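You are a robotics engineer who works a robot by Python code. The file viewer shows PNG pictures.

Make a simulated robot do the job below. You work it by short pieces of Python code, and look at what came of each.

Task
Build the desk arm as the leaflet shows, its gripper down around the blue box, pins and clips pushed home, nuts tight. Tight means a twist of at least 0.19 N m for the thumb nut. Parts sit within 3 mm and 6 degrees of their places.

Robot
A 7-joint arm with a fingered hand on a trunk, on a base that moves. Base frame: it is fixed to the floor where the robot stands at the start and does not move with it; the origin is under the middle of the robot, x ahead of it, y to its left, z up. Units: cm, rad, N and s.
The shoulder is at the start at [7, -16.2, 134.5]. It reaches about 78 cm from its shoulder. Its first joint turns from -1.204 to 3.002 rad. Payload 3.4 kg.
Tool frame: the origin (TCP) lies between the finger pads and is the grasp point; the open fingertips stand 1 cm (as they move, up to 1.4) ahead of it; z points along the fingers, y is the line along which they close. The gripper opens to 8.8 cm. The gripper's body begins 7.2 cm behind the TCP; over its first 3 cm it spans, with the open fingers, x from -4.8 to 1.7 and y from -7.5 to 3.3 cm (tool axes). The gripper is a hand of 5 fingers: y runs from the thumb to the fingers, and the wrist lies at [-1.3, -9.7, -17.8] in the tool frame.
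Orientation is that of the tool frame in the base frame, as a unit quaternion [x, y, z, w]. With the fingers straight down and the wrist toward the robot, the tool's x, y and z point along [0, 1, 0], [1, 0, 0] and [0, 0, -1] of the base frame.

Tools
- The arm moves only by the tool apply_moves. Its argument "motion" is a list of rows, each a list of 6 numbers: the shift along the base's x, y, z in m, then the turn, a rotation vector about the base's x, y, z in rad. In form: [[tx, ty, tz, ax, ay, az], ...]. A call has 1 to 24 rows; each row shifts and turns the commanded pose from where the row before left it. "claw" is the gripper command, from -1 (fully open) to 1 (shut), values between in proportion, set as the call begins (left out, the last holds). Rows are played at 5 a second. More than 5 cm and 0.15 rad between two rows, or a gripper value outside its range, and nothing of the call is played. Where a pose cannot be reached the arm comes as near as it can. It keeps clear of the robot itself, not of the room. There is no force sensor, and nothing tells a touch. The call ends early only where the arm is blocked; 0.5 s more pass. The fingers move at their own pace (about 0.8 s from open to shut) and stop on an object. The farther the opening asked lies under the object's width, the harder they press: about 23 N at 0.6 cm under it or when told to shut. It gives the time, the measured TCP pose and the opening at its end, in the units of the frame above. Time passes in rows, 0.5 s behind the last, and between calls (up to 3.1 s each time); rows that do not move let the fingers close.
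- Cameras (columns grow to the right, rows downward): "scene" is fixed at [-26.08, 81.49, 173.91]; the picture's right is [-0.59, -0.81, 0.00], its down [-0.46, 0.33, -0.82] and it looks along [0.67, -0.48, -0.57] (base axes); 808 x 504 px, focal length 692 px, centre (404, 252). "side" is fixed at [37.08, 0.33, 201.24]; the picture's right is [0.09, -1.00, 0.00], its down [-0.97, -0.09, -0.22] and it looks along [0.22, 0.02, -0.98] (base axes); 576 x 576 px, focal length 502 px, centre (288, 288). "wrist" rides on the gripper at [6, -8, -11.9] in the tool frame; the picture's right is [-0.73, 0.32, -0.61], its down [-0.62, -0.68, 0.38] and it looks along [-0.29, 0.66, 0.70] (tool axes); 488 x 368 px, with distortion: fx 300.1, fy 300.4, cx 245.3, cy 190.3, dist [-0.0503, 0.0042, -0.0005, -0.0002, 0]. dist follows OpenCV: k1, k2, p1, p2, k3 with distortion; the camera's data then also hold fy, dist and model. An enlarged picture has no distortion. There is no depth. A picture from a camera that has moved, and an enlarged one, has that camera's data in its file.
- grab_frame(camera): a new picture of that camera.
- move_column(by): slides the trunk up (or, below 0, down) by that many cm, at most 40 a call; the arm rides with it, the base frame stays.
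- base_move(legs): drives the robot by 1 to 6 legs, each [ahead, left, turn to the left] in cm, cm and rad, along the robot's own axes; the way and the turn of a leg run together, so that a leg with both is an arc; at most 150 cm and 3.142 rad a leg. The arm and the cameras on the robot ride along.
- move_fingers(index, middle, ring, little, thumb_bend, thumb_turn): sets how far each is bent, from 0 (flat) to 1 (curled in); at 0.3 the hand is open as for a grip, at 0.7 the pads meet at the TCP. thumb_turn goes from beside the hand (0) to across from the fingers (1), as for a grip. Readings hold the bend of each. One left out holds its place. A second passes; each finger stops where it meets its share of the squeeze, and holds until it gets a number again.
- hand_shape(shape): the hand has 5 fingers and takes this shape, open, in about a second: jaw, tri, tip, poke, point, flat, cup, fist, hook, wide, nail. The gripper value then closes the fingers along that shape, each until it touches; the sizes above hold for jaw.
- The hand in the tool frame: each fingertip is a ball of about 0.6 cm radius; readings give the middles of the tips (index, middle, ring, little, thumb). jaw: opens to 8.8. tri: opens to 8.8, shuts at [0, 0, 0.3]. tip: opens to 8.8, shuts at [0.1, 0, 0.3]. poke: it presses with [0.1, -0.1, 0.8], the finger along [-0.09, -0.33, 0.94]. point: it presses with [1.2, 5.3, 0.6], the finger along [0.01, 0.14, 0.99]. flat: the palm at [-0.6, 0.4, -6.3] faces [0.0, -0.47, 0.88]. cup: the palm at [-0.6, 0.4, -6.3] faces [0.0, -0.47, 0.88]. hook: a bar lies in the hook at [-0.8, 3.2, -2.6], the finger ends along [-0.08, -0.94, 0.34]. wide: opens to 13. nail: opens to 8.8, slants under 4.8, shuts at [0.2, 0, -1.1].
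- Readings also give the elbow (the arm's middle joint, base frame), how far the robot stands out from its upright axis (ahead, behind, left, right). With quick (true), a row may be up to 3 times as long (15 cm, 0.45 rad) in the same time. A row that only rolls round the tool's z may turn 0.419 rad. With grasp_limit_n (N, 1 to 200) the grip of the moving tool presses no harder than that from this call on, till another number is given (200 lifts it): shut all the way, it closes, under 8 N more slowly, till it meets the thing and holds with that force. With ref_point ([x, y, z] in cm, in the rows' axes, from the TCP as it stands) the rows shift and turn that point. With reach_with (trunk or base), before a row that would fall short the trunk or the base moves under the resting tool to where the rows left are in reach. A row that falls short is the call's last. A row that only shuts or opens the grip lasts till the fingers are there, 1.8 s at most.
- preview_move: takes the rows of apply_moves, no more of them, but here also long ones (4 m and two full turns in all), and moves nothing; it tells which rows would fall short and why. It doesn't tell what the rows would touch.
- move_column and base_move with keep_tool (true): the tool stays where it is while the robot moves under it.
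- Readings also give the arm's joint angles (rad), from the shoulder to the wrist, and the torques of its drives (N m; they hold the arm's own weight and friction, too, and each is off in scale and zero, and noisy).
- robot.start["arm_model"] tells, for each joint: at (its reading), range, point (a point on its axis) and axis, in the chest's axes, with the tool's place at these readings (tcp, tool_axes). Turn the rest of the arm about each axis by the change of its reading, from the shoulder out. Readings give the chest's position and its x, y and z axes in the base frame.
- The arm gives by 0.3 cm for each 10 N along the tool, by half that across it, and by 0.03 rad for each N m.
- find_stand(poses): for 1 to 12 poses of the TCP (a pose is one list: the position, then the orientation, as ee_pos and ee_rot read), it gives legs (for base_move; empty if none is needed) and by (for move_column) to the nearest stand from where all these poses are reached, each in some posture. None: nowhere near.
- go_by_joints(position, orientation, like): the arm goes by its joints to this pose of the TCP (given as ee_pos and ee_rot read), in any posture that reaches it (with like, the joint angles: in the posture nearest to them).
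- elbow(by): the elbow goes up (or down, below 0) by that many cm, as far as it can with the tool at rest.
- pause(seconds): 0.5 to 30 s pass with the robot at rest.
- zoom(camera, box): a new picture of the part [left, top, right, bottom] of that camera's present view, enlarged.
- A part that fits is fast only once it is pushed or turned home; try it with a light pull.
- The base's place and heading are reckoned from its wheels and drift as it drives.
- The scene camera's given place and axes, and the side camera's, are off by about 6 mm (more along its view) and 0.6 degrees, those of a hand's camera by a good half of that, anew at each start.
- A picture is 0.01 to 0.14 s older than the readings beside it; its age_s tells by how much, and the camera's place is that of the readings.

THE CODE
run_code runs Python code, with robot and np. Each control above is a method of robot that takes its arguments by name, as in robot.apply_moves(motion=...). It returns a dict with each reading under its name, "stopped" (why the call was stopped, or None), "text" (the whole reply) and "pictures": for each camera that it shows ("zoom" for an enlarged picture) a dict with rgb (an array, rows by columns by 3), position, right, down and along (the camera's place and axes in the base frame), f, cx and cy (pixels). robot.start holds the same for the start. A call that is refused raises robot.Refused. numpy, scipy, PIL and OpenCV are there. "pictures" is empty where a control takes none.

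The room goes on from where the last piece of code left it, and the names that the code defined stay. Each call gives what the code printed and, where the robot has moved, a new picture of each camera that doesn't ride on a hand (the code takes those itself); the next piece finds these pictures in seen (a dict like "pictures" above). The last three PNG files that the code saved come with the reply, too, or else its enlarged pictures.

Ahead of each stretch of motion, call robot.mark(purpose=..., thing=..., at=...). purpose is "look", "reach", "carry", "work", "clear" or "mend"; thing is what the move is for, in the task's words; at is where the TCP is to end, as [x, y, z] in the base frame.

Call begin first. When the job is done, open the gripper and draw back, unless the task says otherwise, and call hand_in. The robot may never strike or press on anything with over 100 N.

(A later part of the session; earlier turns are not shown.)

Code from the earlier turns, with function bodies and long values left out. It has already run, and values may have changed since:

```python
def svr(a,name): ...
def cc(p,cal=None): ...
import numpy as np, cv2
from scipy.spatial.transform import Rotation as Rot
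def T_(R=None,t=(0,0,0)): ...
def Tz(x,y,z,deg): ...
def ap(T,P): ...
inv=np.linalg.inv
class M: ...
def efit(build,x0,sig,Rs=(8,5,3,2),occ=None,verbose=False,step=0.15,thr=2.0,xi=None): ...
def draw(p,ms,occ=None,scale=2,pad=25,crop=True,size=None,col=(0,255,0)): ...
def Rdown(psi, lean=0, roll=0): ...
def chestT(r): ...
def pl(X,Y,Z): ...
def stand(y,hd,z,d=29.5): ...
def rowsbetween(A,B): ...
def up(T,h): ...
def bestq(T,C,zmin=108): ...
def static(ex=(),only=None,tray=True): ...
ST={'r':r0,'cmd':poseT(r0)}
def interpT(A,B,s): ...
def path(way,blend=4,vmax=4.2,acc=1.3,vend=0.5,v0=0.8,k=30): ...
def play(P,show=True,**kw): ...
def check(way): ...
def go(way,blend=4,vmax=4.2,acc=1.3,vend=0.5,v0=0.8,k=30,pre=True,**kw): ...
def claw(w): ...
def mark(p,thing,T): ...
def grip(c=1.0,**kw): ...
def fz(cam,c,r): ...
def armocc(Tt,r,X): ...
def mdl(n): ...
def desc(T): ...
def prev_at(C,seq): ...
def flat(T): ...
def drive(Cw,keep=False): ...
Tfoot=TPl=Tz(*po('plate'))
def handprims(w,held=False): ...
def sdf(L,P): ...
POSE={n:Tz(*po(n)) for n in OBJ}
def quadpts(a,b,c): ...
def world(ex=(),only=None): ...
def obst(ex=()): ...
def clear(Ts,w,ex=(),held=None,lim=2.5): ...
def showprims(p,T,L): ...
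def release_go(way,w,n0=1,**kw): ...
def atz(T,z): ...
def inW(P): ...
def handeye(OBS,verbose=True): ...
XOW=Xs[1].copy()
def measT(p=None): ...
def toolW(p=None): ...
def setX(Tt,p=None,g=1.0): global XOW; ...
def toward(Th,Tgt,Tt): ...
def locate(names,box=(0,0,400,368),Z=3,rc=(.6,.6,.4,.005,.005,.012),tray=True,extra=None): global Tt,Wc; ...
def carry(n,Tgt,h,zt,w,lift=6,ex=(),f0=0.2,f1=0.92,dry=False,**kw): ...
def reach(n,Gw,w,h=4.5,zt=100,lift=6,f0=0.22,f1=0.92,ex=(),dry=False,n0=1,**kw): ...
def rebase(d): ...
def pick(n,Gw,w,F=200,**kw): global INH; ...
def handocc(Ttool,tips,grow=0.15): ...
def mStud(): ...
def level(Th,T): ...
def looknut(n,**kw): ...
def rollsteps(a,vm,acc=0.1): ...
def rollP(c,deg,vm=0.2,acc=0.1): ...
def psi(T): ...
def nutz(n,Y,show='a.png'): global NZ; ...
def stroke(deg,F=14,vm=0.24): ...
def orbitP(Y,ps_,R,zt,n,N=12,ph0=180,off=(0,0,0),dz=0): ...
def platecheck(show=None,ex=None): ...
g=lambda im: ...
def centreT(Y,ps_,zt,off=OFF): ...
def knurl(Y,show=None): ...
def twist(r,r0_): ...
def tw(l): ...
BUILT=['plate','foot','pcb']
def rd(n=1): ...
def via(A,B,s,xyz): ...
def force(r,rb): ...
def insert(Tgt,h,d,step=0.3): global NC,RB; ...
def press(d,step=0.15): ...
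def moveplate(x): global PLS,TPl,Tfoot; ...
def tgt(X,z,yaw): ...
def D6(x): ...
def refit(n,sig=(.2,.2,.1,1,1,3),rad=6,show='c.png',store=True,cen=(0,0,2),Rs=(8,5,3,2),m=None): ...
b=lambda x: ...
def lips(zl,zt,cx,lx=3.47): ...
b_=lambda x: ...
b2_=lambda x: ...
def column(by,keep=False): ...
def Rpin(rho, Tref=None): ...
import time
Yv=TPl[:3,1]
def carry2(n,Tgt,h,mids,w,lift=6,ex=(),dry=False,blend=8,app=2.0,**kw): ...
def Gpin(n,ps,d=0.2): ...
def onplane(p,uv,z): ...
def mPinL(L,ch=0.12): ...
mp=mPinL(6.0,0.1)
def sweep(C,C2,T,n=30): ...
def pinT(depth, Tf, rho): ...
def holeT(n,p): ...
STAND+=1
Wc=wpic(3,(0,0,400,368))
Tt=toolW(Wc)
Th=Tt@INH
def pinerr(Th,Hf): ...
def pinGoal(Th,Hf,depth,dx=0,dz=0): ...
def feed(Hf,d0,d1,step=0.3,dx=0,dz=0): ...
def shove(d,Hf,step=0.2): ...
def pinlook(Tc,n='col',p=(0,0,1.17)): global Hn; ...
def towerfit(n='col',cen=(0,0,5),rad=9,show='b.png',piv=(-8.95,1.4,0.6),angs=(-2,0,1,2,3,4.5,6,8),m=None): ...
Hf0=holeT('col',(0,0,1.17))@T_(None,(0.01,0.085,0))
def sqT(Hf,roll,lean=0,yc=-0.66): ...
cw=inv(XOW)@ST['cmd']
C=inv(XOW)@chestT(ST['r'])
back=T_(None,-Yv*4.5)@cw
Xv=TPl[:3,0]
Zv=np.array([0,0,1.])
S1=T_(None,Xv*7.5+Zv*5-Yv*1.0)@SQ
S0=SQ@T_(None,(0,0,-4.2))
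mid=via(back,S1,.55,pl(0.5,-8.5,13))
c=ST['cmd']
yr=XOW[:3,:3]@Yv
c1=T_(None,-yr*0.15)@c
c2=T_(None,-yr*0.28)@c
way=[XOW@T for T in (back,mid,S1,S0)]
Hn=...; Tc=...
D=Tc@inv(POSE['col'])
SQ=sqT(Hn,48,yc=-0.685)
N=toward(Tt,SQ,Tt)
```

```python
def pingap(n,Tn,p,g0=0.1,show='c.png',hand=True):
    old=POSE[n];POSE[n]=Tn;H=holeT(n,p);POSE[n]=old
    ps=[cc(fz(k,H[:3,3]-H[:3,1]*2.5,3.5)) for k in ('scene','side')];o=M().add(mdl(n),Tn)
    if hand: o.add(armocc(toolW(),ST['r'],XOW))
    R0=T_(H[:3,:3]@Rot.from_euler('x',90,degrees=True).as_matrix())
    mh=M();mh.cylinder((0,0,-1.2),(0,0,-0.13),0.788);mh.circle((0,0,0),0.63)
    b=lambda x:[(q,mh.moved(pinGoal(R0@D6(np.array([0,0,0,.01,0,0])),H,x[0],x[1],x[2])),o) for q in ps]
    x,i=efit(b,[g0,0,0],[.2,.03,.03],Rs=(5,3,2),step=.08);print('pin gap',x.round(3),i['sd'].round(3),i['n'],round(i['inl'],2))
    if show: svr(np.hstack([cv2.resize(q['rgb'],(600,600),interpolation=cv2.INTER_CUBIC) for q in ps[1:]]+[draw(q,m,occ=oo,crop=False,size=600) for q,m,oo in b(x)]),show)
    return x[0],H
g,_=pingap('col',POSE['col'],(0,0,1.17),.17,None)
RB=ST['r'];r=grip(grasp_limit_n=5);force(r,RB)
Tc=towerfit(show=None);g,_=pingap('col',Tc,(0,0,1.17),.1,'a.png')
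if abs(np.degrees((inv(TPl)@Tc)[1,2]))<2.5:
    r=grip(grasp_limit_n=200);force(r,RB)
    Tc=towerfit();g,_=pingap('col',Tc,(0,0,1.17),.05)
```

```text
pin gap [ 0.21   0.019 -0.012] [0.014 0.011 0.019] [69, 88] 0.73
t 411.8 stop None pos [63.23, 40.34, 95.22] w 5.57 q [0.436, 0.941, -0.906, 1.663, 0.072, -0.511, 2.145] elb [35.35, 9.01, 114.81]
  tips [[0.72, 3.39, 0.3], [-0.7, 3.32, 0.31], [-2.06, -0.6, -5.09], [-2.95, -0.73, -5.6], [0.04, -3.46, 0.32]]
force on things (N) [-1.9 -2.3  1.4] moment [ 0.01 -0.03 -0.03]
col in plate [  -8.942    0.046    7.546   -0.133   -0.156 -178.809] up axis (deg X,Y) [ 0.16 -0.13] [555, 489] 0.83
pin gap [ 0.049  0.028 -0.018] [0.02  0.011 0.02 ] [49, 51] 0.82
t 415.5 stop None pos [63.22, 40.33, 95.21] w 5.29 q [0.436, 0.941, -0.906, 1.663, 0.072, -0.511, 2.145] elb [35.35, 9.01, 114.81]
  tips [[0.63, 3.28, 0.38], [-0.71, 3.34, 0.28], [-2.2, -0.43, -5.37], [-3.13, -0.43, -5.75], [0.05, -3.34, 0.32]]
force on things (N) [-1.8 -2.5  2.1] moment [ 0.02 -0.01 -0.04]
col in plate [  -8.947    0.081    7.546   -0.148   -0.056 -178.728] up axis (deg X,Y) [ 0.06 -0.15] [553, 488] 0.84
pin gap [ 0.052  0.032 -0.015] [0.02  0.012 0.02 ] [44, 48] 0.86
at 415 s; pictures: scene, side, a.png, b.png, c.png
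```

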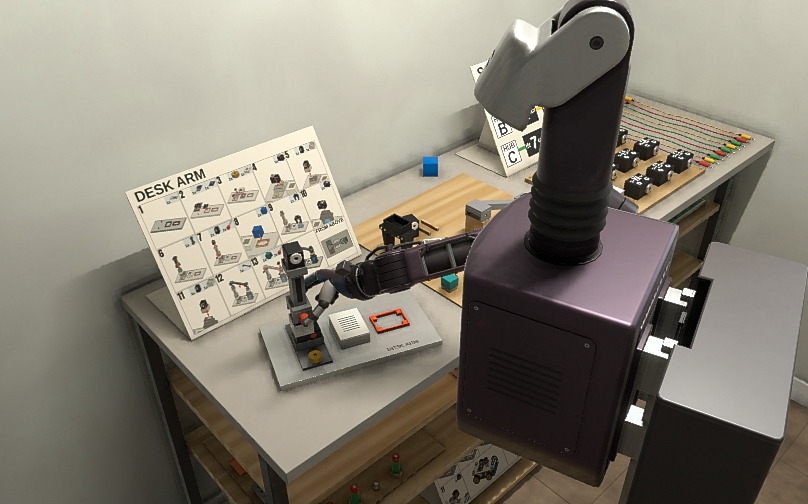

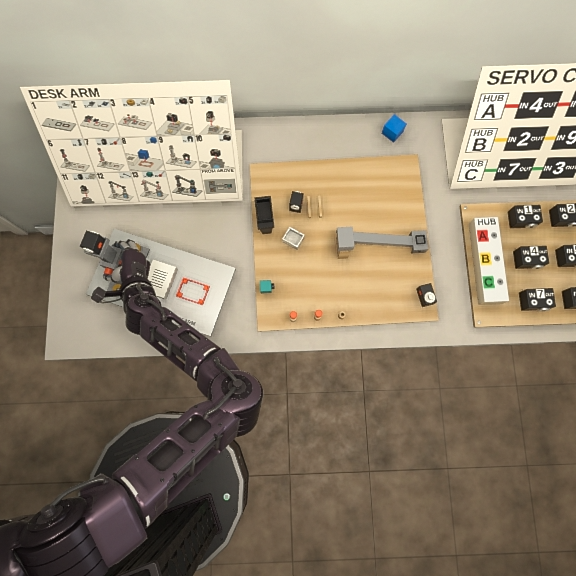

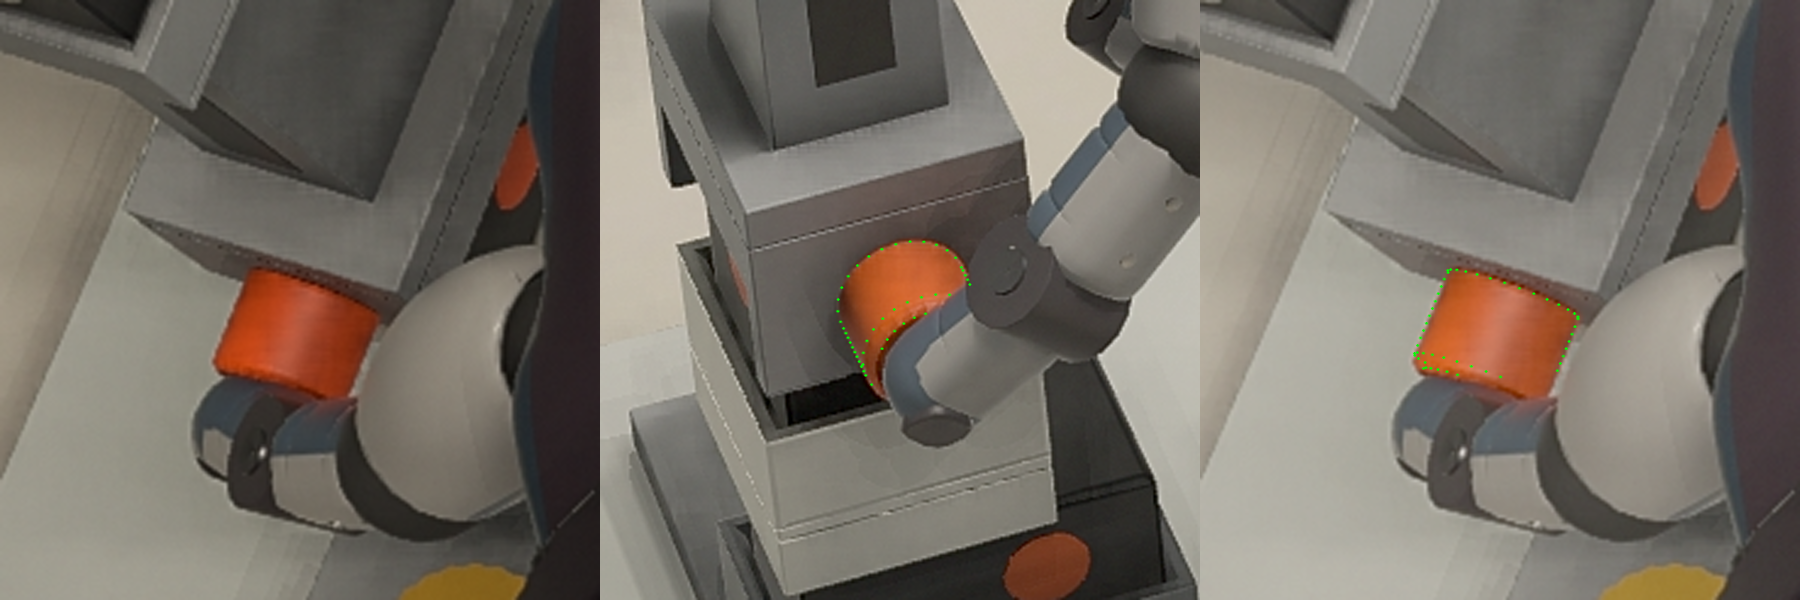

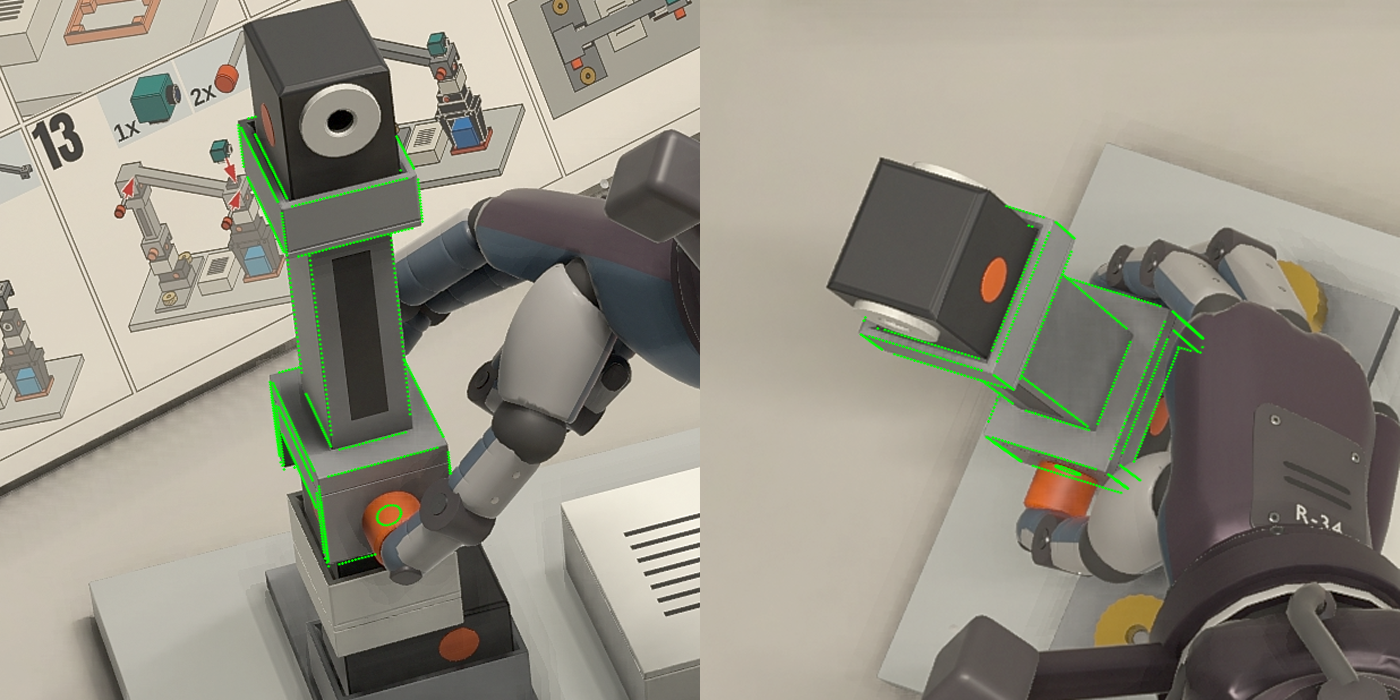

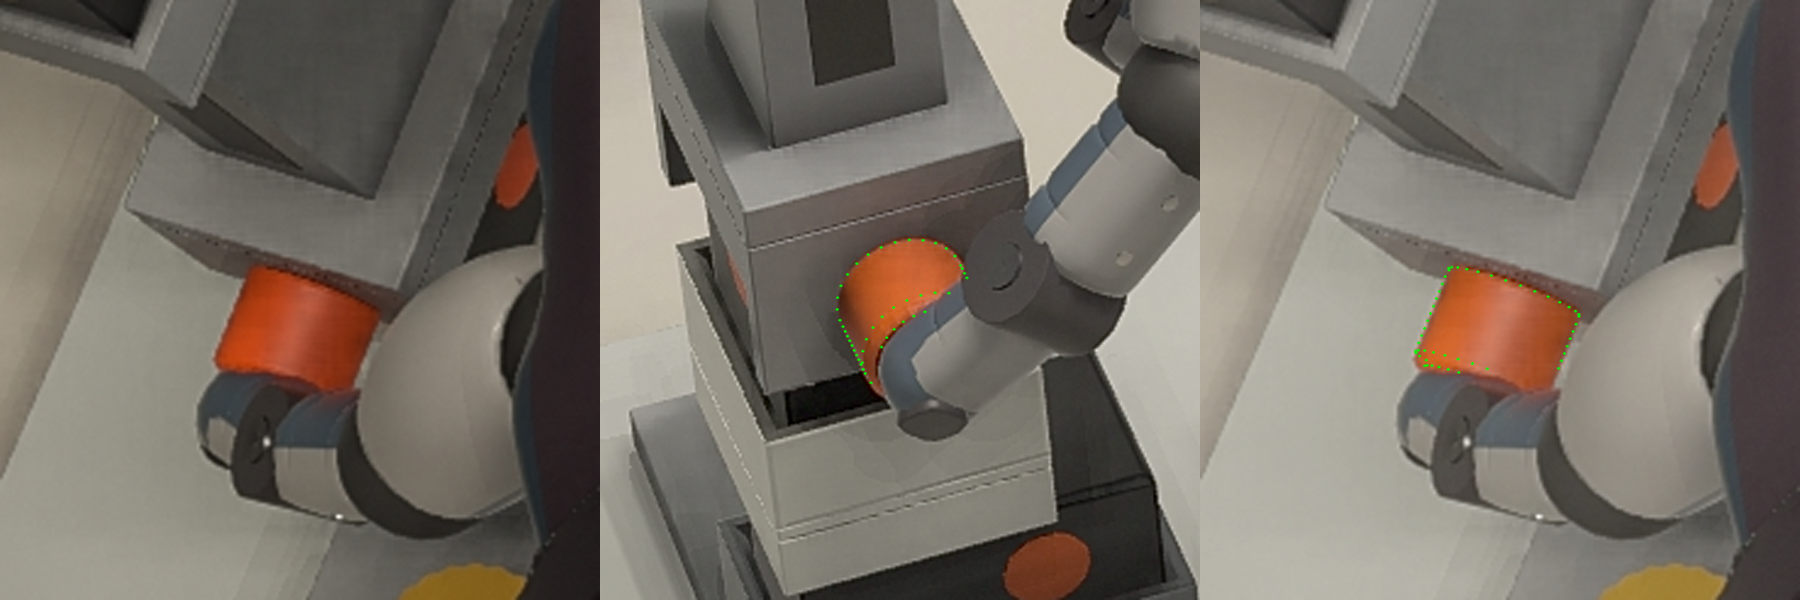

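```python
D=Tc@inv(POSE['col']);POSE['col']=Tc;POSE['ps1']=D@POSE['ps1'];POSE['ps2']=D@POSE['ps2'];Hn=holeT('col',(0,0,1.17));POSE['pin2']=pinGoal(Th,Hn,.05);PLS=static(only=BUILT,tray=False)
def GP(n,ps,p,Tgt,want,lean=0,roll=0,sym=(0,180)):
    G=T_(Rdown(ps,lean,roll),ap(POSE[n],p))
    Ps=[Tgt@Tz(0,0,0,s)@inv(POSE[n])@G for s in sym];Pc=min(Ps,key=lambda T:abs((psi(T)-want+180)%360-180));return G,Pc
Tbox=tgt(8.118,0,0);Tgr=tgt(8.118,0,0);ThsB=tgt(8.118,7.2,0);Tcp1=tgt(9.02,10.83,0);Tps3=tgt(9.02,11.9,0);Tfa=tgt(-9.0,14.1,0)
OPS={'box':[GP('box',ps,(0,0,3.2),Tbox,76,l,r,(0,90,180,270)) for ps in (-35.9,54.1) for l,r in ((10,0),(20,0),(30,0),(20,-15))],
 'gr':[GP('gr',11.5,(0,0,8.4),Tgr,76,l) for l in (0,10)],
 'hsB':[GP('hsB',19.2,(0,0,3.0),ThsB,76,0,0,(0,))],
 'cp1':[GP('cp1',-24.9,(0,0,1.8),Tcp1,76,0,r) for r in (0,10)],
 'ps3':[GP('ps3',83.6,(0,0,3.85),Tps3,76)],
 'fa':[GP('fa',8.4,(9,0,5.3),Tfa,-13,l,r,(0,)) for l in (0,-10) for r in (0,17,-17)]}
t0=time.time();res=[]
for y in (-15,-8,0,8,16,24):
    for hd in (25,40,55,70):
        row={}
        for k,ops in OPS.items():
            row[k]=max((min(bestq(G,stand(y,hd,z),103)[0],bestq(Pc,stand(y,hd,z),103)[0]),z,i) for i,(G,Pc) in enumerate(ops) for z in ((116,124,132) if k=='box' else (124,132,140)))
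        print(y,hd,' '.join('%s %.2f z%d #%d'%(k,*v) for k,v in row.items()))
print(time.time()-t0)
```

```text
-15 25 box -1.00 z132 #7 gr 0.40 z124 #0 hsB 0.36 z132 #0 cp1 0.35 z140 #1 ps3 0.44 z124 #0 fa -1.00 z140 #5
-15 40 box -1.00 z132 #7 gr 0.52 z140 #0 hsB 0.65 z140 #0 cp1 0.32 z140 #1 ps3 0.63 z132 #0 fa 0.20 z132 #4
-15 55 box 0.46 z116 #1 gr 0.50 z140 #0 hsB 0.46 z140 #0 cp1 0.29 z140 #0 ps3 0.61 z132 #0 fa 0.32 z140 #4
-15 70 box 0.42 z116 #0 gr 0.52 z140 #0 hsB 0.29 z140 #0 cp1 0.30 z140 #0 ps3 0.66 z140 #0 fa 0.27 z140 #4
-8 25 box -1.00 z132 #7 gr 0.52 z140 #0 hsB 0.55 z140 #0 cp1 0.38 z140 #1 ps3 0.63 z124 #0 fa 0.13 z124 #4
-8 40 box 0.37 z116 #2 gr 0.53 z140 #0 hsB 0.58 z140 #0 cp1 0.31 z140 #0 ps3 0.61 z132 #0 fa 0.32 z140 #4
-8 55 box 0.32 z116 #1 gr 0.50 z140 #0 hsB 0.46 z140 #0 cp1 0.32 z140 #0 ps3 0.55 z140 #0 fa 0.25 z132 #4
-8 70 box 0.20 z116 #2 gr 0.57 z140 #0 hsB 0.32 z140 #0 cp1 0.31 z140 #0 ps3 0.49 z140 #0 fa 0.18 z140 #3
0 25 box -1.00 z132 #7 gr 0.60 z140 #0 hsB 0.77 z140 #0 cp1 0.42 z140 #1 ps3 0.54 z124 #0 fa 0.31 z124 #4
0 40 box -1.00 z132 #7 gr 0.57 z140 #0 hsB 0.75 z140 #0 cp1 0.36 z140 #1 ps3 0.43 z132 #0 fa 0.27 z124 #4
0 55 box -1.00 z132 #7 gr 0.60 z140 #0 hsB 0.48 z140 #0 cp1 0.36 z140 #1 ps3 0.27 z132 #0 fa 0.19 z140 #3
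0 70 box -1.00 z132 #7 gr 0.59 z140 #0 hsB 0.31 z140 #0 cp1 0.41 z140 #1 ps3 0.17 z132 #0 fa 0.15 z140 #3
8 25 box -1.00 z132 #7 gr 0.67 z140 #0 hsB 0.78 z140 #0 cp1 0.50 z140 #1 ps3 0.36 z124 #0 fa 0.35 z124 #4
8 40 box -1.00 z132 #7 gr 0.68 z140 #0 hsB 0.63 z140 #0 cp1 0.47 z140 #1 ps3 0.28 z132 #0 fa 0.25 z124 #4
8 55 box -1.00 z132 #7 gr 0.60 z140 #1 hsB 0.44 z140 #0 cp1 0.51 z140 #1 ps3 0.16 z132 #0 fa 0.15 z140 #3
8 70 box -1.00 z132 #7 gr 0.37 z140 #0 hsB 0.13 z132 #0 cp1 0.38 z140 #0 ps3 0.10 z132 #0 fa 0.09 z124 #4
16 25 box -1.00 z132 #7 gr 0.75 z140 #1 hsB 0.52 z140 #0 cp1 0.65 z140 #1 ps3 0.25 z124 #0 fa 0.31 z124 #4
16 40 box -1.00 z132 #7 gr 0.65 z140 #1 hsB 0.34 z132 #0 cp1 0.58 z140 #1 ps3 0.12 z124 #0 fa 0.16 z132 #4
16 55 box -1.00 z132 #7 gr 0.60 z140 #1 hsB 0.26 z132 #0 cp1 0.52 z140 #1 ps3 0.04 z124 #0 fa 0.09 z140 #3
16 70 box -1.00 z132 #7 gr 0.30 z132 #0 hsB -1.00 z140 #0 cp1 0.43 z140 #1 ps3 -1.00 z140 #0 fa 0.21 z132 #5
24 25 box -1.00 z132 #7 gr 0.76 z140 #1 hsB 0.30 z124 #0 cp1 0.71 z140 #1 ps3 -1.00 z140 #0 fa 0.22 z124 #3
24 40 box -1.00 z132 #7 gr 0.69 z140 #1 hsB -1.00 z140 #0 cp1 0.62 z140 #1 ps3 -1.00 z140 #0 fa 0.07 z140 #5
24 55 box -1.00 z132 #7 gr 0.42 z140 #1 hsB -1.00 z140 #0 cp1 0.47 z140 #0 ps3 -1.00 z140 #0 fa 0.06 z124 #3
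24 70 box -1.00 z132 #7 gr 0.64 z140 #0 hsB -1.00 z140 #0 cp1 0.64 z140 #1 ps3 -1.00 z140 #0 fa 0.10 z124 #5
10.068688869476318
at 415 s; pictures: none, as the robot has not moved
```

```python
sd=cc(fz('side',(108,-20,85.13),14));svr(sd['rgb'],'a.png');print(sd['rgb'].shape)
Hh,Ww=sd['rgb'].shape[:2]
col_=sd['rgb'][:,Ww//5].astype(float).mean(1);print([(v,int(col_[v]),onplane(sd,(Ww//5,v),85.13).round(1)) for v in range(120,420,20)])
for y,hd in ((-8,42),(-11,45),(-14,48),(-11,52)):
    out=[]
    for ps,l,r in ((-35.9,10,0),(-35.9,15,0),(-35.9,20,0),(-35.9,15,-15),(-35.9,15,15),(54.1,0,-30),(54.1,0,-40),(54.1,10,-30),(54.1,10,-40)):
        G,Pc=GP('box',ps,(0,0,3.0),Tbox,76,l,r,(0,90,180,270))
        out.append((ps,l,r,[round(float(bestq(G,stand(y,hd,z),103)[0]),2) for z in (112,117,122)],round(float(bestq(Pc,stand(y,hd,130),103)[0]),2)))
    print(y,hd);[print('   ',o) for o in out]
```

```text
(666, 666, 3)
[(120, 164, array([117.5, -11. ,  85.1])), (140, 166, array([116.5, -11.1,  85.1])), (160, 162, array([115.6, -11.1,  85.1])), (180, 159, array([114.6, -11.2,  85.1])), (200, 154, array([113.6, -11.2,  85.1])), (220, 142, array([112.7, -11.3,  85.1])), (240, 125, array([111.7, -11.3,  85.1])), (260, 99, array([110.8, -11.4,  85.1])), (280, 104, array([109.8, -11.4,  85.1])), (300, 145, array([108.9, -11.5,  85.1])), (320, 156, array([107.9, -11.6,  85.1])), (340, 162, array([107. , -11.6,  85.1])), (360, 163, array([106.1, -11.7,  85.1])), (380, 162, array([105.1, -11.7,  85.1])), (400, 162, array([104.2, -11.8,  85.1]))]
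-8 42
    (-35.9, 10, 0, [-1.0, -1.0, -1.0], 0.8)
    (-35.9, 15, 0, [-1.0, -1.0, -1.0], 0.82)
    (-35.9, 20, 0, [0.46, -1.0, -1.0], 0.81)
    (-35.9, 15, -15, [-1.0, -1.0, -1.0], 0.52)
    (-35.9, 15, 15, [0.67, 0.55, -1.0], 0.95)
    (54.1, 0, -30, [-1.0, -1.0, -1.0], 0.26)
    (54.1, 0, -40, [0.64, 0.43, -1.0], 0.13)
    (54.1, 10, -30, [0.38, -1.0, -1.0], 0.3)
    (54.1, 10, -40, [0.73, 0.55, -1.0], 0.19)
-11 45
    (-35.9, 10, 0, [-1.0, -1.0, -1.0], 0.79)
    (-35.9, 15, 0, [0.45, -1.0, -1.0], 0.82)
    (-35.9, 20, 0, [0.47, -1.0, -1.0], 0.85)
    (-35.9, 15, -15, [-1.0, -1.0, -1.0], 0.51)
    (-35.9, 15, 15, [0.63, 0.68, -1.0], 1.0)
    (54.1, 0, -30, [0.44, -1.0, -1.0], 0.29)
    (54.1, 0, -40, [0.77, 0.62, -1.0], 0.16)
    (54.1, 10, -30, [0.62, 0.4, -1.0], 0.28)
    (54.1, 10, -40, [0.86, 0.71, 0.4], 0.15)
-14 48
    (-35.9, 10, 0, [0.37, -1.0, -1.0], 0.79)
    (-35.9, 15, 0, [0.45, -1.0, -1.0], 0.81)
    (-35.9, 20, 0, [0.43, 0.45, -1.0], 0.84)
    (-35.9, 15, -15, [-1.0, -1.0, -1.0], 0.51)
    (-35.9, 15, 15, [0.58, 0.67, 0.53], 1.02)
    (54.1, 0, -30, [0.62, 0.44, -1.0], 0.32)
    (54.1, 0, -40, [0.86, 0.74, 0.5], 0.18)
    (54.1, 10, -30, [0.76, 0.6, -1.0], 0.28)
    (54.1, 10, -40, [0.95, 0.82, 0.59], 0.17)
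-11 52
    (-35.9, 10, 0, [0.41, -1.0, -1.0], 0.77)
    (-35.9, 15, 0, [0.5, -1.0, -1.0], 0.79)
    (-35.9, 20, 0, [0.46, 0.51, -1.0], 0.78)
    (-35.9, 15, -15, [-1.0, -1.0, -1.0], 0.49)
    (-35.9, 15, 15, [0.62, 0.74, 0.51], 0.91)
    (54.1, 0, -30, [0.52, -1.0, -1.0], 0.25)
    (54.1, 0, -40, [0.82, 0.68, 0.39], 0.11)
    (54.1, 10, -30, [0.66, 0.47, -1.0], 0.26)
    (54.1, 10, -40, [0.89, 0.75, 0.48], 0.18)
at 415 s; pictures: a.png
```

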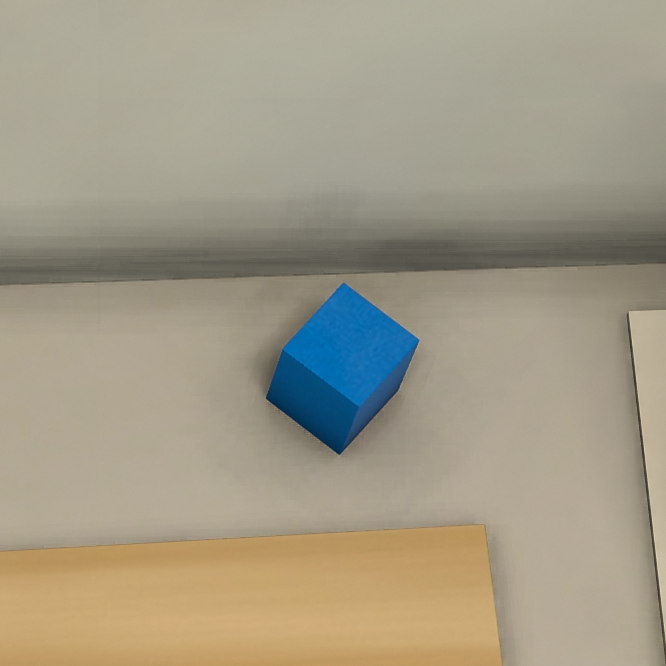

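```python
def prev_chain(seq):
    cur=ST['cmd'];rows=[]
    for Cc,T in seq:
        X=chestT(ST['r'])@inv(Cc)@T;rows.append([float(a) for a in rowsbetween(cur,X)]);cur=X
    return robot.preview_move(motion=rows)['text'].split('\n')[0]
C=inv(XOW)@chestT(ST['r']);cw=inv(XOW)@ST['cmd'];print(desc(C))
CB=stand(-13,48,C[2,3]);CBl=up(CB,-15);print(desc(CB))
Gb,Pb=GP('box',-35.9,(0,0,3.1),Tbox,76,13,16,(0,90,180,270))
Hb=up(Gb,4.0);Rb=T_(None,(-11,2,21))@Gb   # after the drive, before the trunk goes down
Rp=flat(C)@inv(flat(CB))@Rb;print(desc(Rp),psi(Rp))
out=cw@T_(None,(0,0,-7))
way=[out,via(out,Rp,.35,pl(4,-1,19)),Rp]
seq=[(C,T) for T in way]+[(CBl,Hb),(CBl,Gb)]
CBh=up(CB,-3)
seq+=[(CBh,via(up(Gb,12),Pb,.5,(76,3,102))),(CBh,up(Pb,8)),(CBh,Pb)]
print(prev_chain(seq))
clear(path([cw]+way,6,4.4,1.3,.6),7.8,[],lim=4);clear(sweep(C,CB,Rp),6,[],lim=8);clear([up(Rb,-h) for h in range(16)]+[interpT(up(Rb,-15),Hb,s) for s in np.linspace(0,1,10)]+[Gb],6,['box'],lim=5);clear([up(Pb,h) for h in range(8)],6,['box'],lim=5)
print(bestq(Rp,C),bestq(Gb,CBl))
```

```text
[  3.421  38.207 132.366   0.079   0.066  25.088]
[ 21.435 -13.    132.366   0.      0.     48.   ]
[ 68.433   5.146 109.234 166.495 -15.579  34.879] -58.811759380763895
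every row is in reach
clearance {'ps1': (3.74, 0), 'ps2': (0.94, 0), 'cp2': (2.07, 0), 'col': (0.58, 0), 'pin2': (0.51, 0)} of 13
clearance {} of 30
clearance {} of 27
clearance {'plate': (0.49, 0), 'cover': (1.29, 0), 'pcb': (3.34, 0)} of 8
(np.float64(0.45893224393328946), array([-0.693,  2.011, -0.04 ,  1.649,  0.74 , -0.927,  2.453]), array([ 37.943,   5.975, 140.617])) (np.float64(0.7225248778193225), array([ 1.301,  1.118, -1.837,  0.76 ,  0.832, -0.691,  1.808]), array([ 67.859, -24.86 , 112.487]))
at 415 s; pictures: scene, side
```

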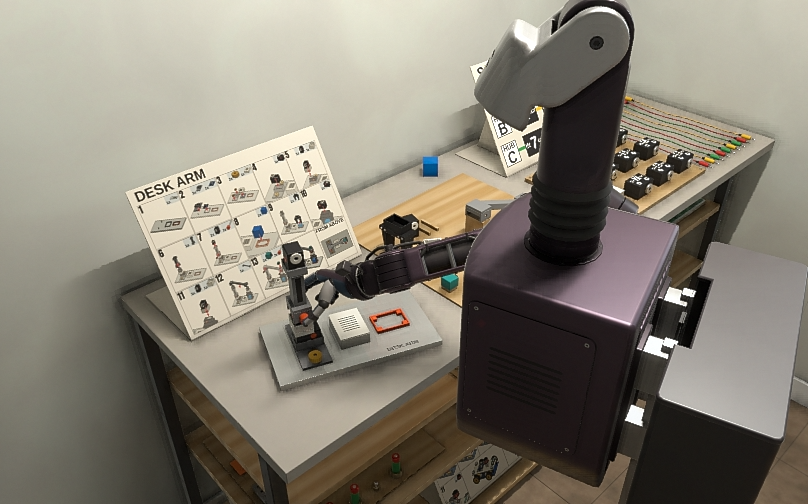

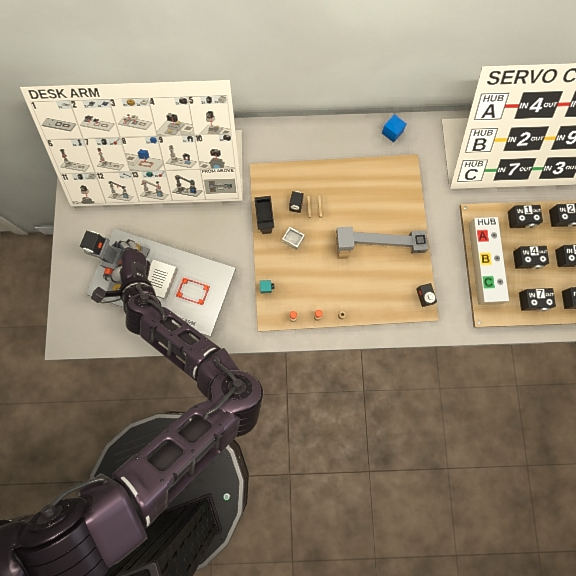

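```python
mark('clear','pin',XOW@Rp)
c=ST['cmd'];outr=c@T_(None,(0,0,-7))
release_go([outr,XOW@way[1],XOW@Rp],8.0,2,blend=6,vmax=4.4,acc=1.2)
Tc=towerfit();g,_=pingap('col',Tc,(0,0,1.17),.05)
```

```text
preview: every row is in reach
t 419.7 stop None pos [68.4, 4.31, 108.75] w 8.1 q [0.483, 1.44, -0.67, 1.649, 0.511, -1.281, 1.916] elb [33.53, 0.56, 128.33]
  rows 15 meas-cmd [ 0.082 -0.101 -0.398] [0.008 0.001 0.004]
col in plate [  -8.936    0.061    7.543   -0.091   -0.008 -178.64 ] up axis (deg X,Y) [ 0.01 -0.09] [587, 589] 0.83
pin gap [ 0.115  0.022 -0.024] [0.014 0.01  0.018] [94, 88] 0.71
at 420 s; pictures: scene, side, b.png, c.png
```

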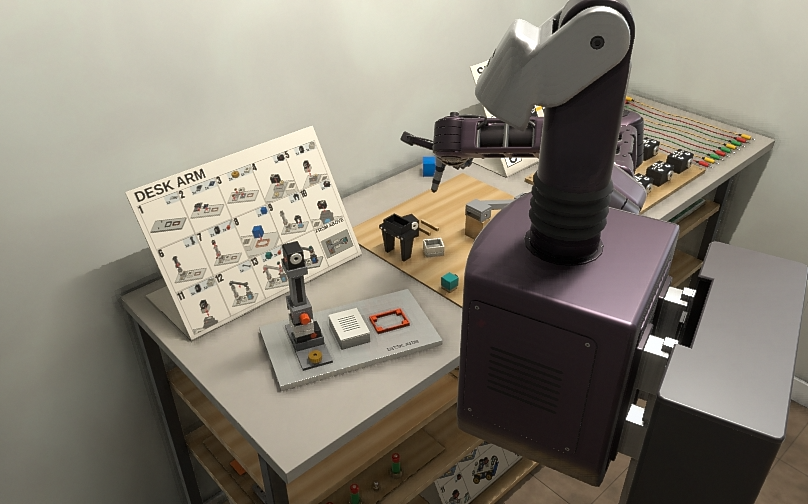

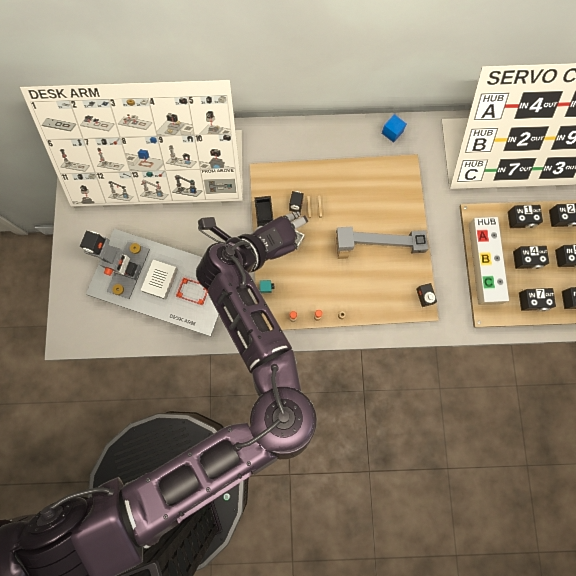

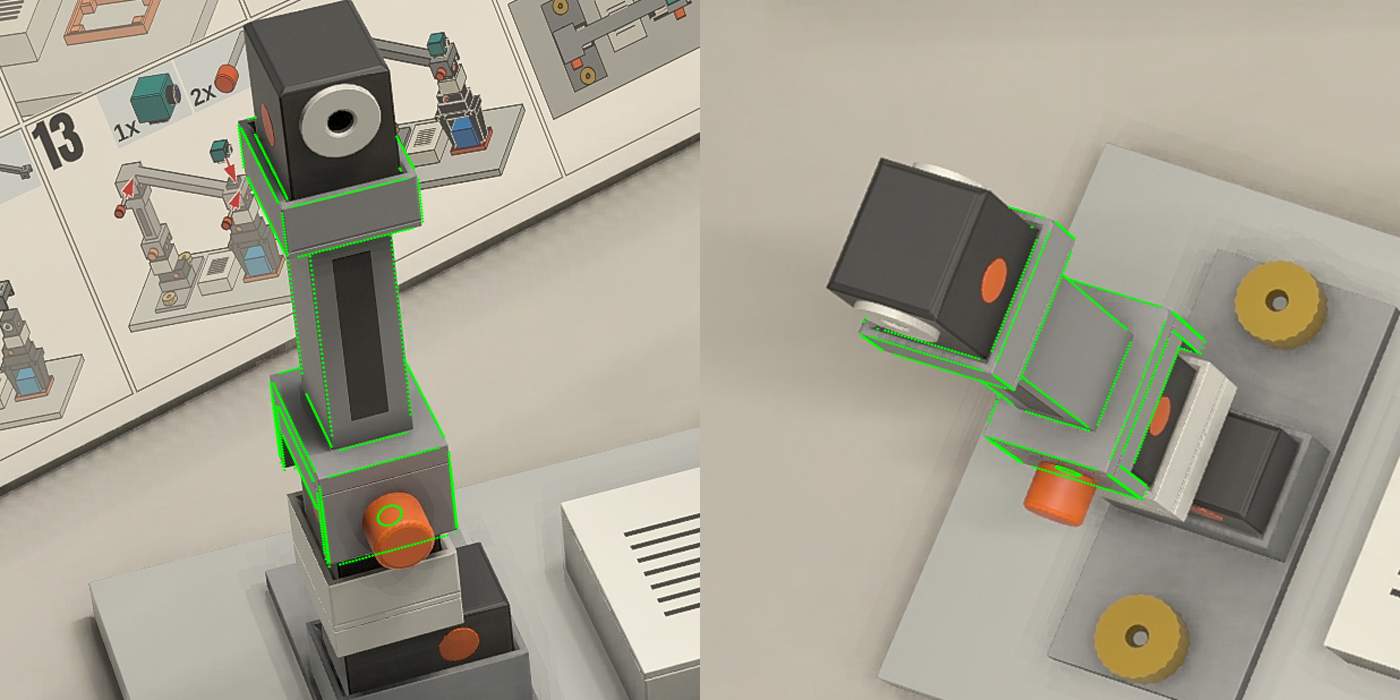

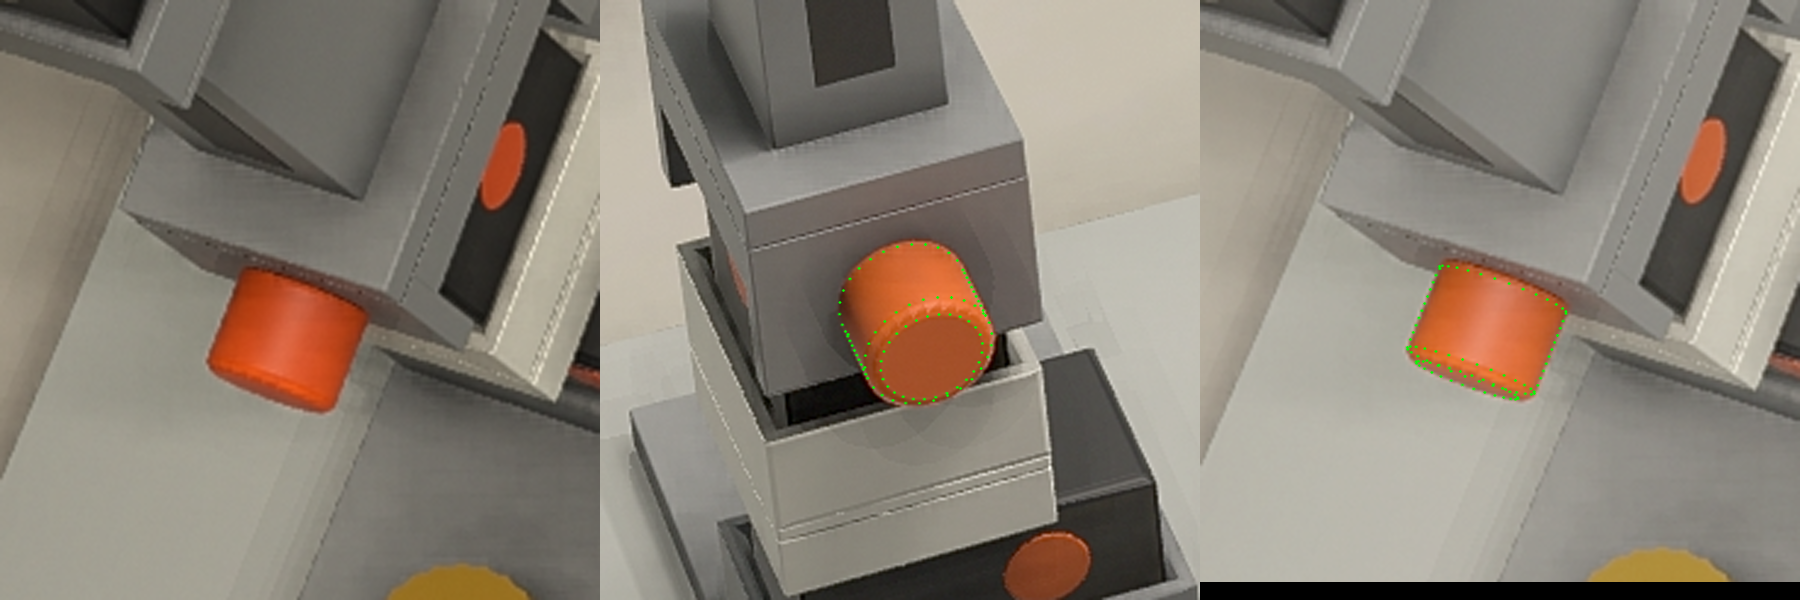

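```python
def pingap(n,Tn,p,g0=0.1,show='c.png',hand=True,L0=1.2):
    old=POSE[n];POSE[n]=Tn;H=holeT(n,p);POSE[n]=old
    ps=[cc(fz(k,H[:3,3]-H[:3,1]*2.5,3.5)) for k in ('scene','side')];o=M().add(mdl(n),Tn)
    if hand: o.add(armocc(toolW(),ST['r'],XOW))
    R0=T_(H[:3,:3]@Rot.from_euler('x',90,degrees=True).as_matrix())
    def mh(dl,r):
        m=M();m.cylinder((0,0,-1.2),(0,0,-0.13+dl),r,ends=(1,0));m.circle((0,0,dl),0.63);return m
    b=lambda x:[(q,mh(x[3],x[4]).moved(pinGoal(R0@D6(np.array([0,0,0,.01,0,0])),H,x[0],x[1],x[2])),o) for q in ps]
    x,i=efit(b,[g0,0,0,L0-1.2,.77],[.2,.03,.03,.1,.02],Rs=(5,3,2),step=.08);print('pin gap,dx,dz,dlen,r',x.round(3),i['sd'].round(3),i['n'],round(i['inl'],2))
    if show: svr(np.hstack([cv2.resize(q['rgb'],(600,600),interpolation=cv2.INTER_CUBIC) for q in ps[1:]]+[draw(q,m,occ=oo,crop=False,size=600) for q,m,oo in b(x)]),show)
    return x[0],H
g,_=pingap('col',Tc,(0,0,1.17),.05)
if g<0.09:
    D=Tc@inv(POSE['col'])
    for n in ('col','ps1','ps2','pin2'): POSE[n]=D@POSE[n]
    PLS=static(only=BUILT,tray=False)
    mark('reach','blue box',XOW@Gb)
    r=drive(CB);STAND+=1
    locate(['box','fa','ps3','gr'],rc=(1.0,1.0,.4,.006,.006,.02))
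```

```text
pin gap,dx,dz,dlen,r [ 0.056  0.026 -0.019  0.065  0.788] [0.022 0.01  0.017 0.025 0.009] [68, 68] 0.86
leg [-15.963608986939928, -52.212350675739856, 0.39988506753229214]
t 423.4 stop None pos [94.17, -19.59, 109.08] w 8.1 q [0.483, 1.44, -0.67, 1.653, 0.51, -1.285, 1.92] elb [63.22, -36.66, 128.21]
[21.35, -13.36, 0.825] [21.35, -13.73, 132.25]
meas-cmd [np.float64(0.002417664752546926), np.float64(0.0008655580546070496), np.float64(-0.0006757296734977559), np.float64(0.004120408902774247), np.float64(0.0027415121198063348), np.float64(0.0038246838553327705)]
fit cam [-0.018  0.016  0.05  -0.001  0.     0.001] part [0. 0. 0. 0. 0. 0.] n [249] med 0.13 inl 0.98 sd [0. 0. 0. 0. 0. 0.]
tool [ 94.512 -17.853 109.369 167.048 -15.349  57.611] resid [-0.104  0.749  0.251 -0.161  0.45  -0.067]
at 423 s; pictures: scene, side, c.png, a.png
```

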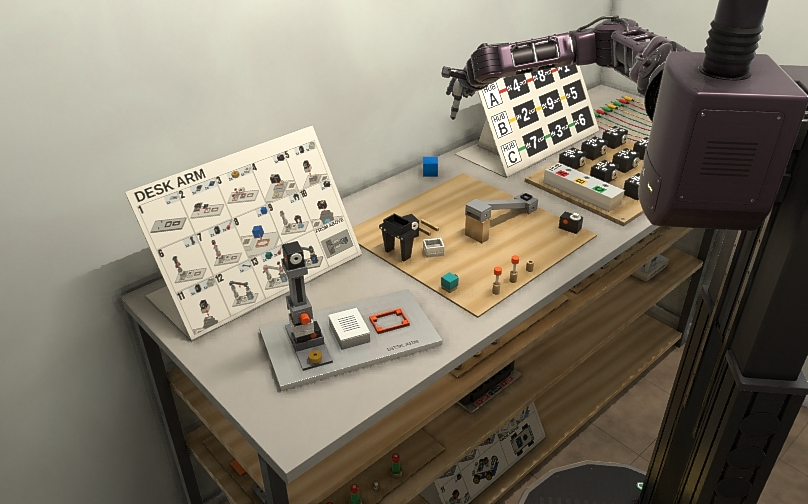

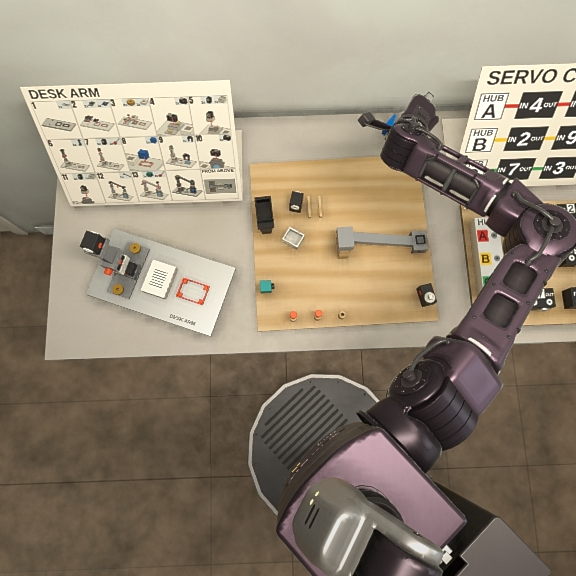

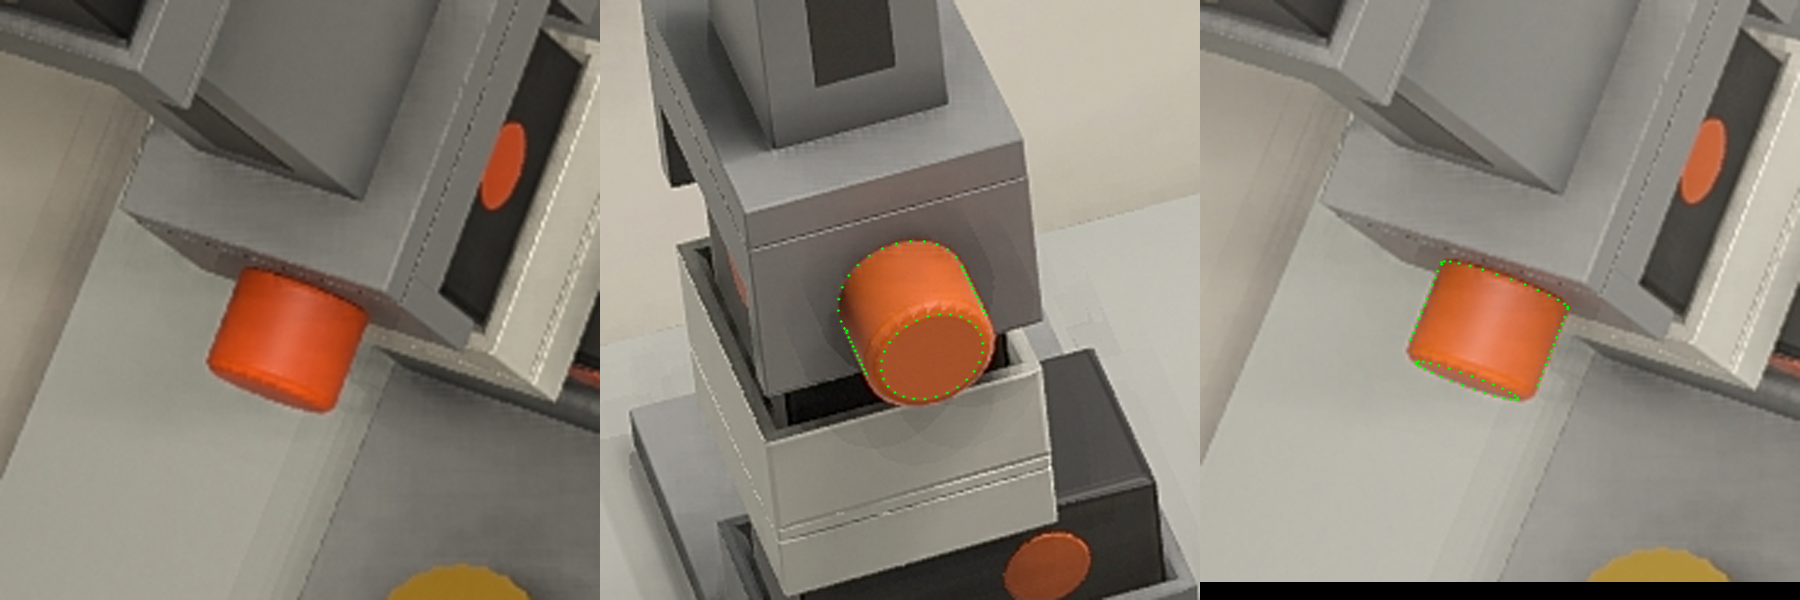

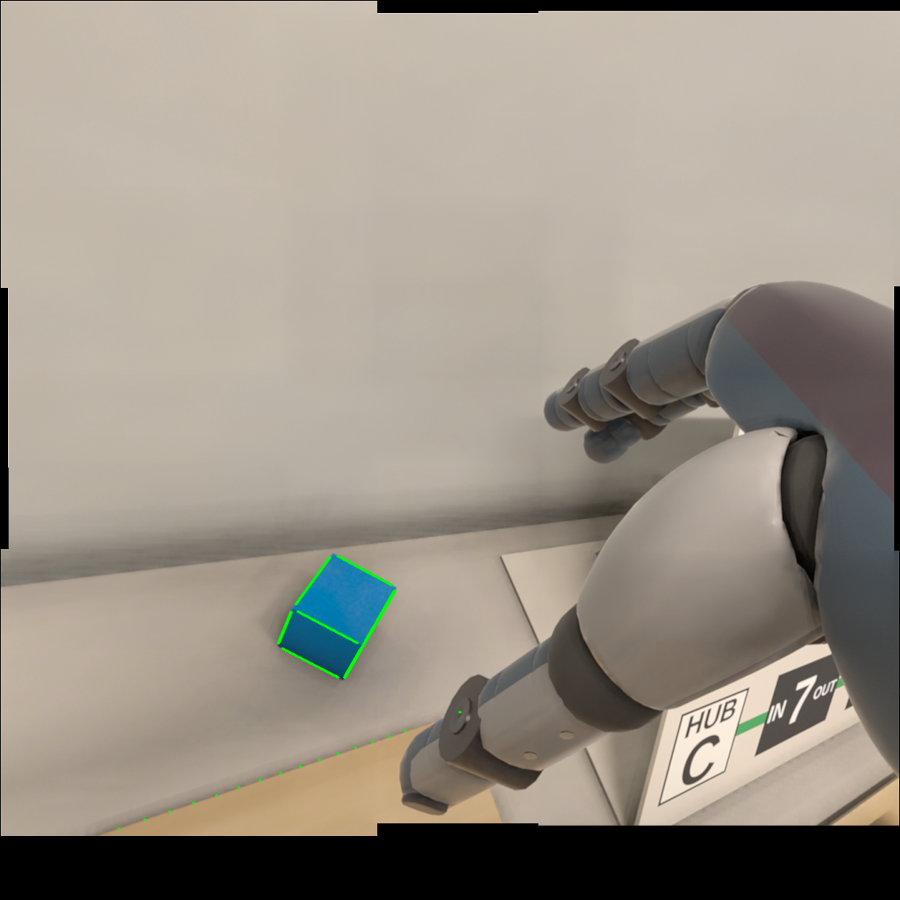

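```python
z_=XOW[2,3];setX(Tt,Wc);XOW[2,3]=z_
column(-14.5)
c=ST['cmd'];Hr=XOW@up(Gb,3.8)
way=[T_(None,(-1.5,0,1.5))@Hr,Hr]
clear(inW(path([c]+way,4,4,1.2,.5)),6.0,[],lim=4)
go(way,blend=4,vmax=3.5,acc=1.1,claw=claw(6.0))
locate(['box'],rc=(.6,.6,.3,.004,.004,.01))
```

```text
t 425.6 stop None pos [94.17, -19.87, 94.51] w 8.1 q [0.463, 1.436, -0.651, 1.649, 0.504, -1.279, 1.92] elb [63.36, -36.49, 113.84]
chest dz -14.290000000000006 meas-cmd before [ 0.002  0.001 -0.001  0.004  0.003  0.004] after [ 0.002 -0.002 -0.001  0.007  0.002  0.005]
clearance {'box': (1.58, 5)} of 6
preview: every row is in reach
t 427.3 stop None pos [105.29, -21.91, 91.68] w 6.02 q [0.805, 1.082, -0.634, 0.848, 0.408, -0.944, 1.417] elb [66.19, -27.72, 108.28]
  rows 6 meas-cmd [ 0.382  0.09  -0.262] [0.006 0.004 0.001]
fit cam [ 0.008  0.009 -0.01  -0.002  0.002 -0.004] part [0. 0. 0. 0. 0. 0.] n [165] med 0.13 inl 0.97 sd [0. 0. 0. 0. 0. 0.]
tool [105.526 -20.234  91.764 167.036 -15.663  58.081] resid [-0.074 -0.114 -0.041  0.074  0.145  0.387]
at 427 s; pictures: scene, side, a.png
```

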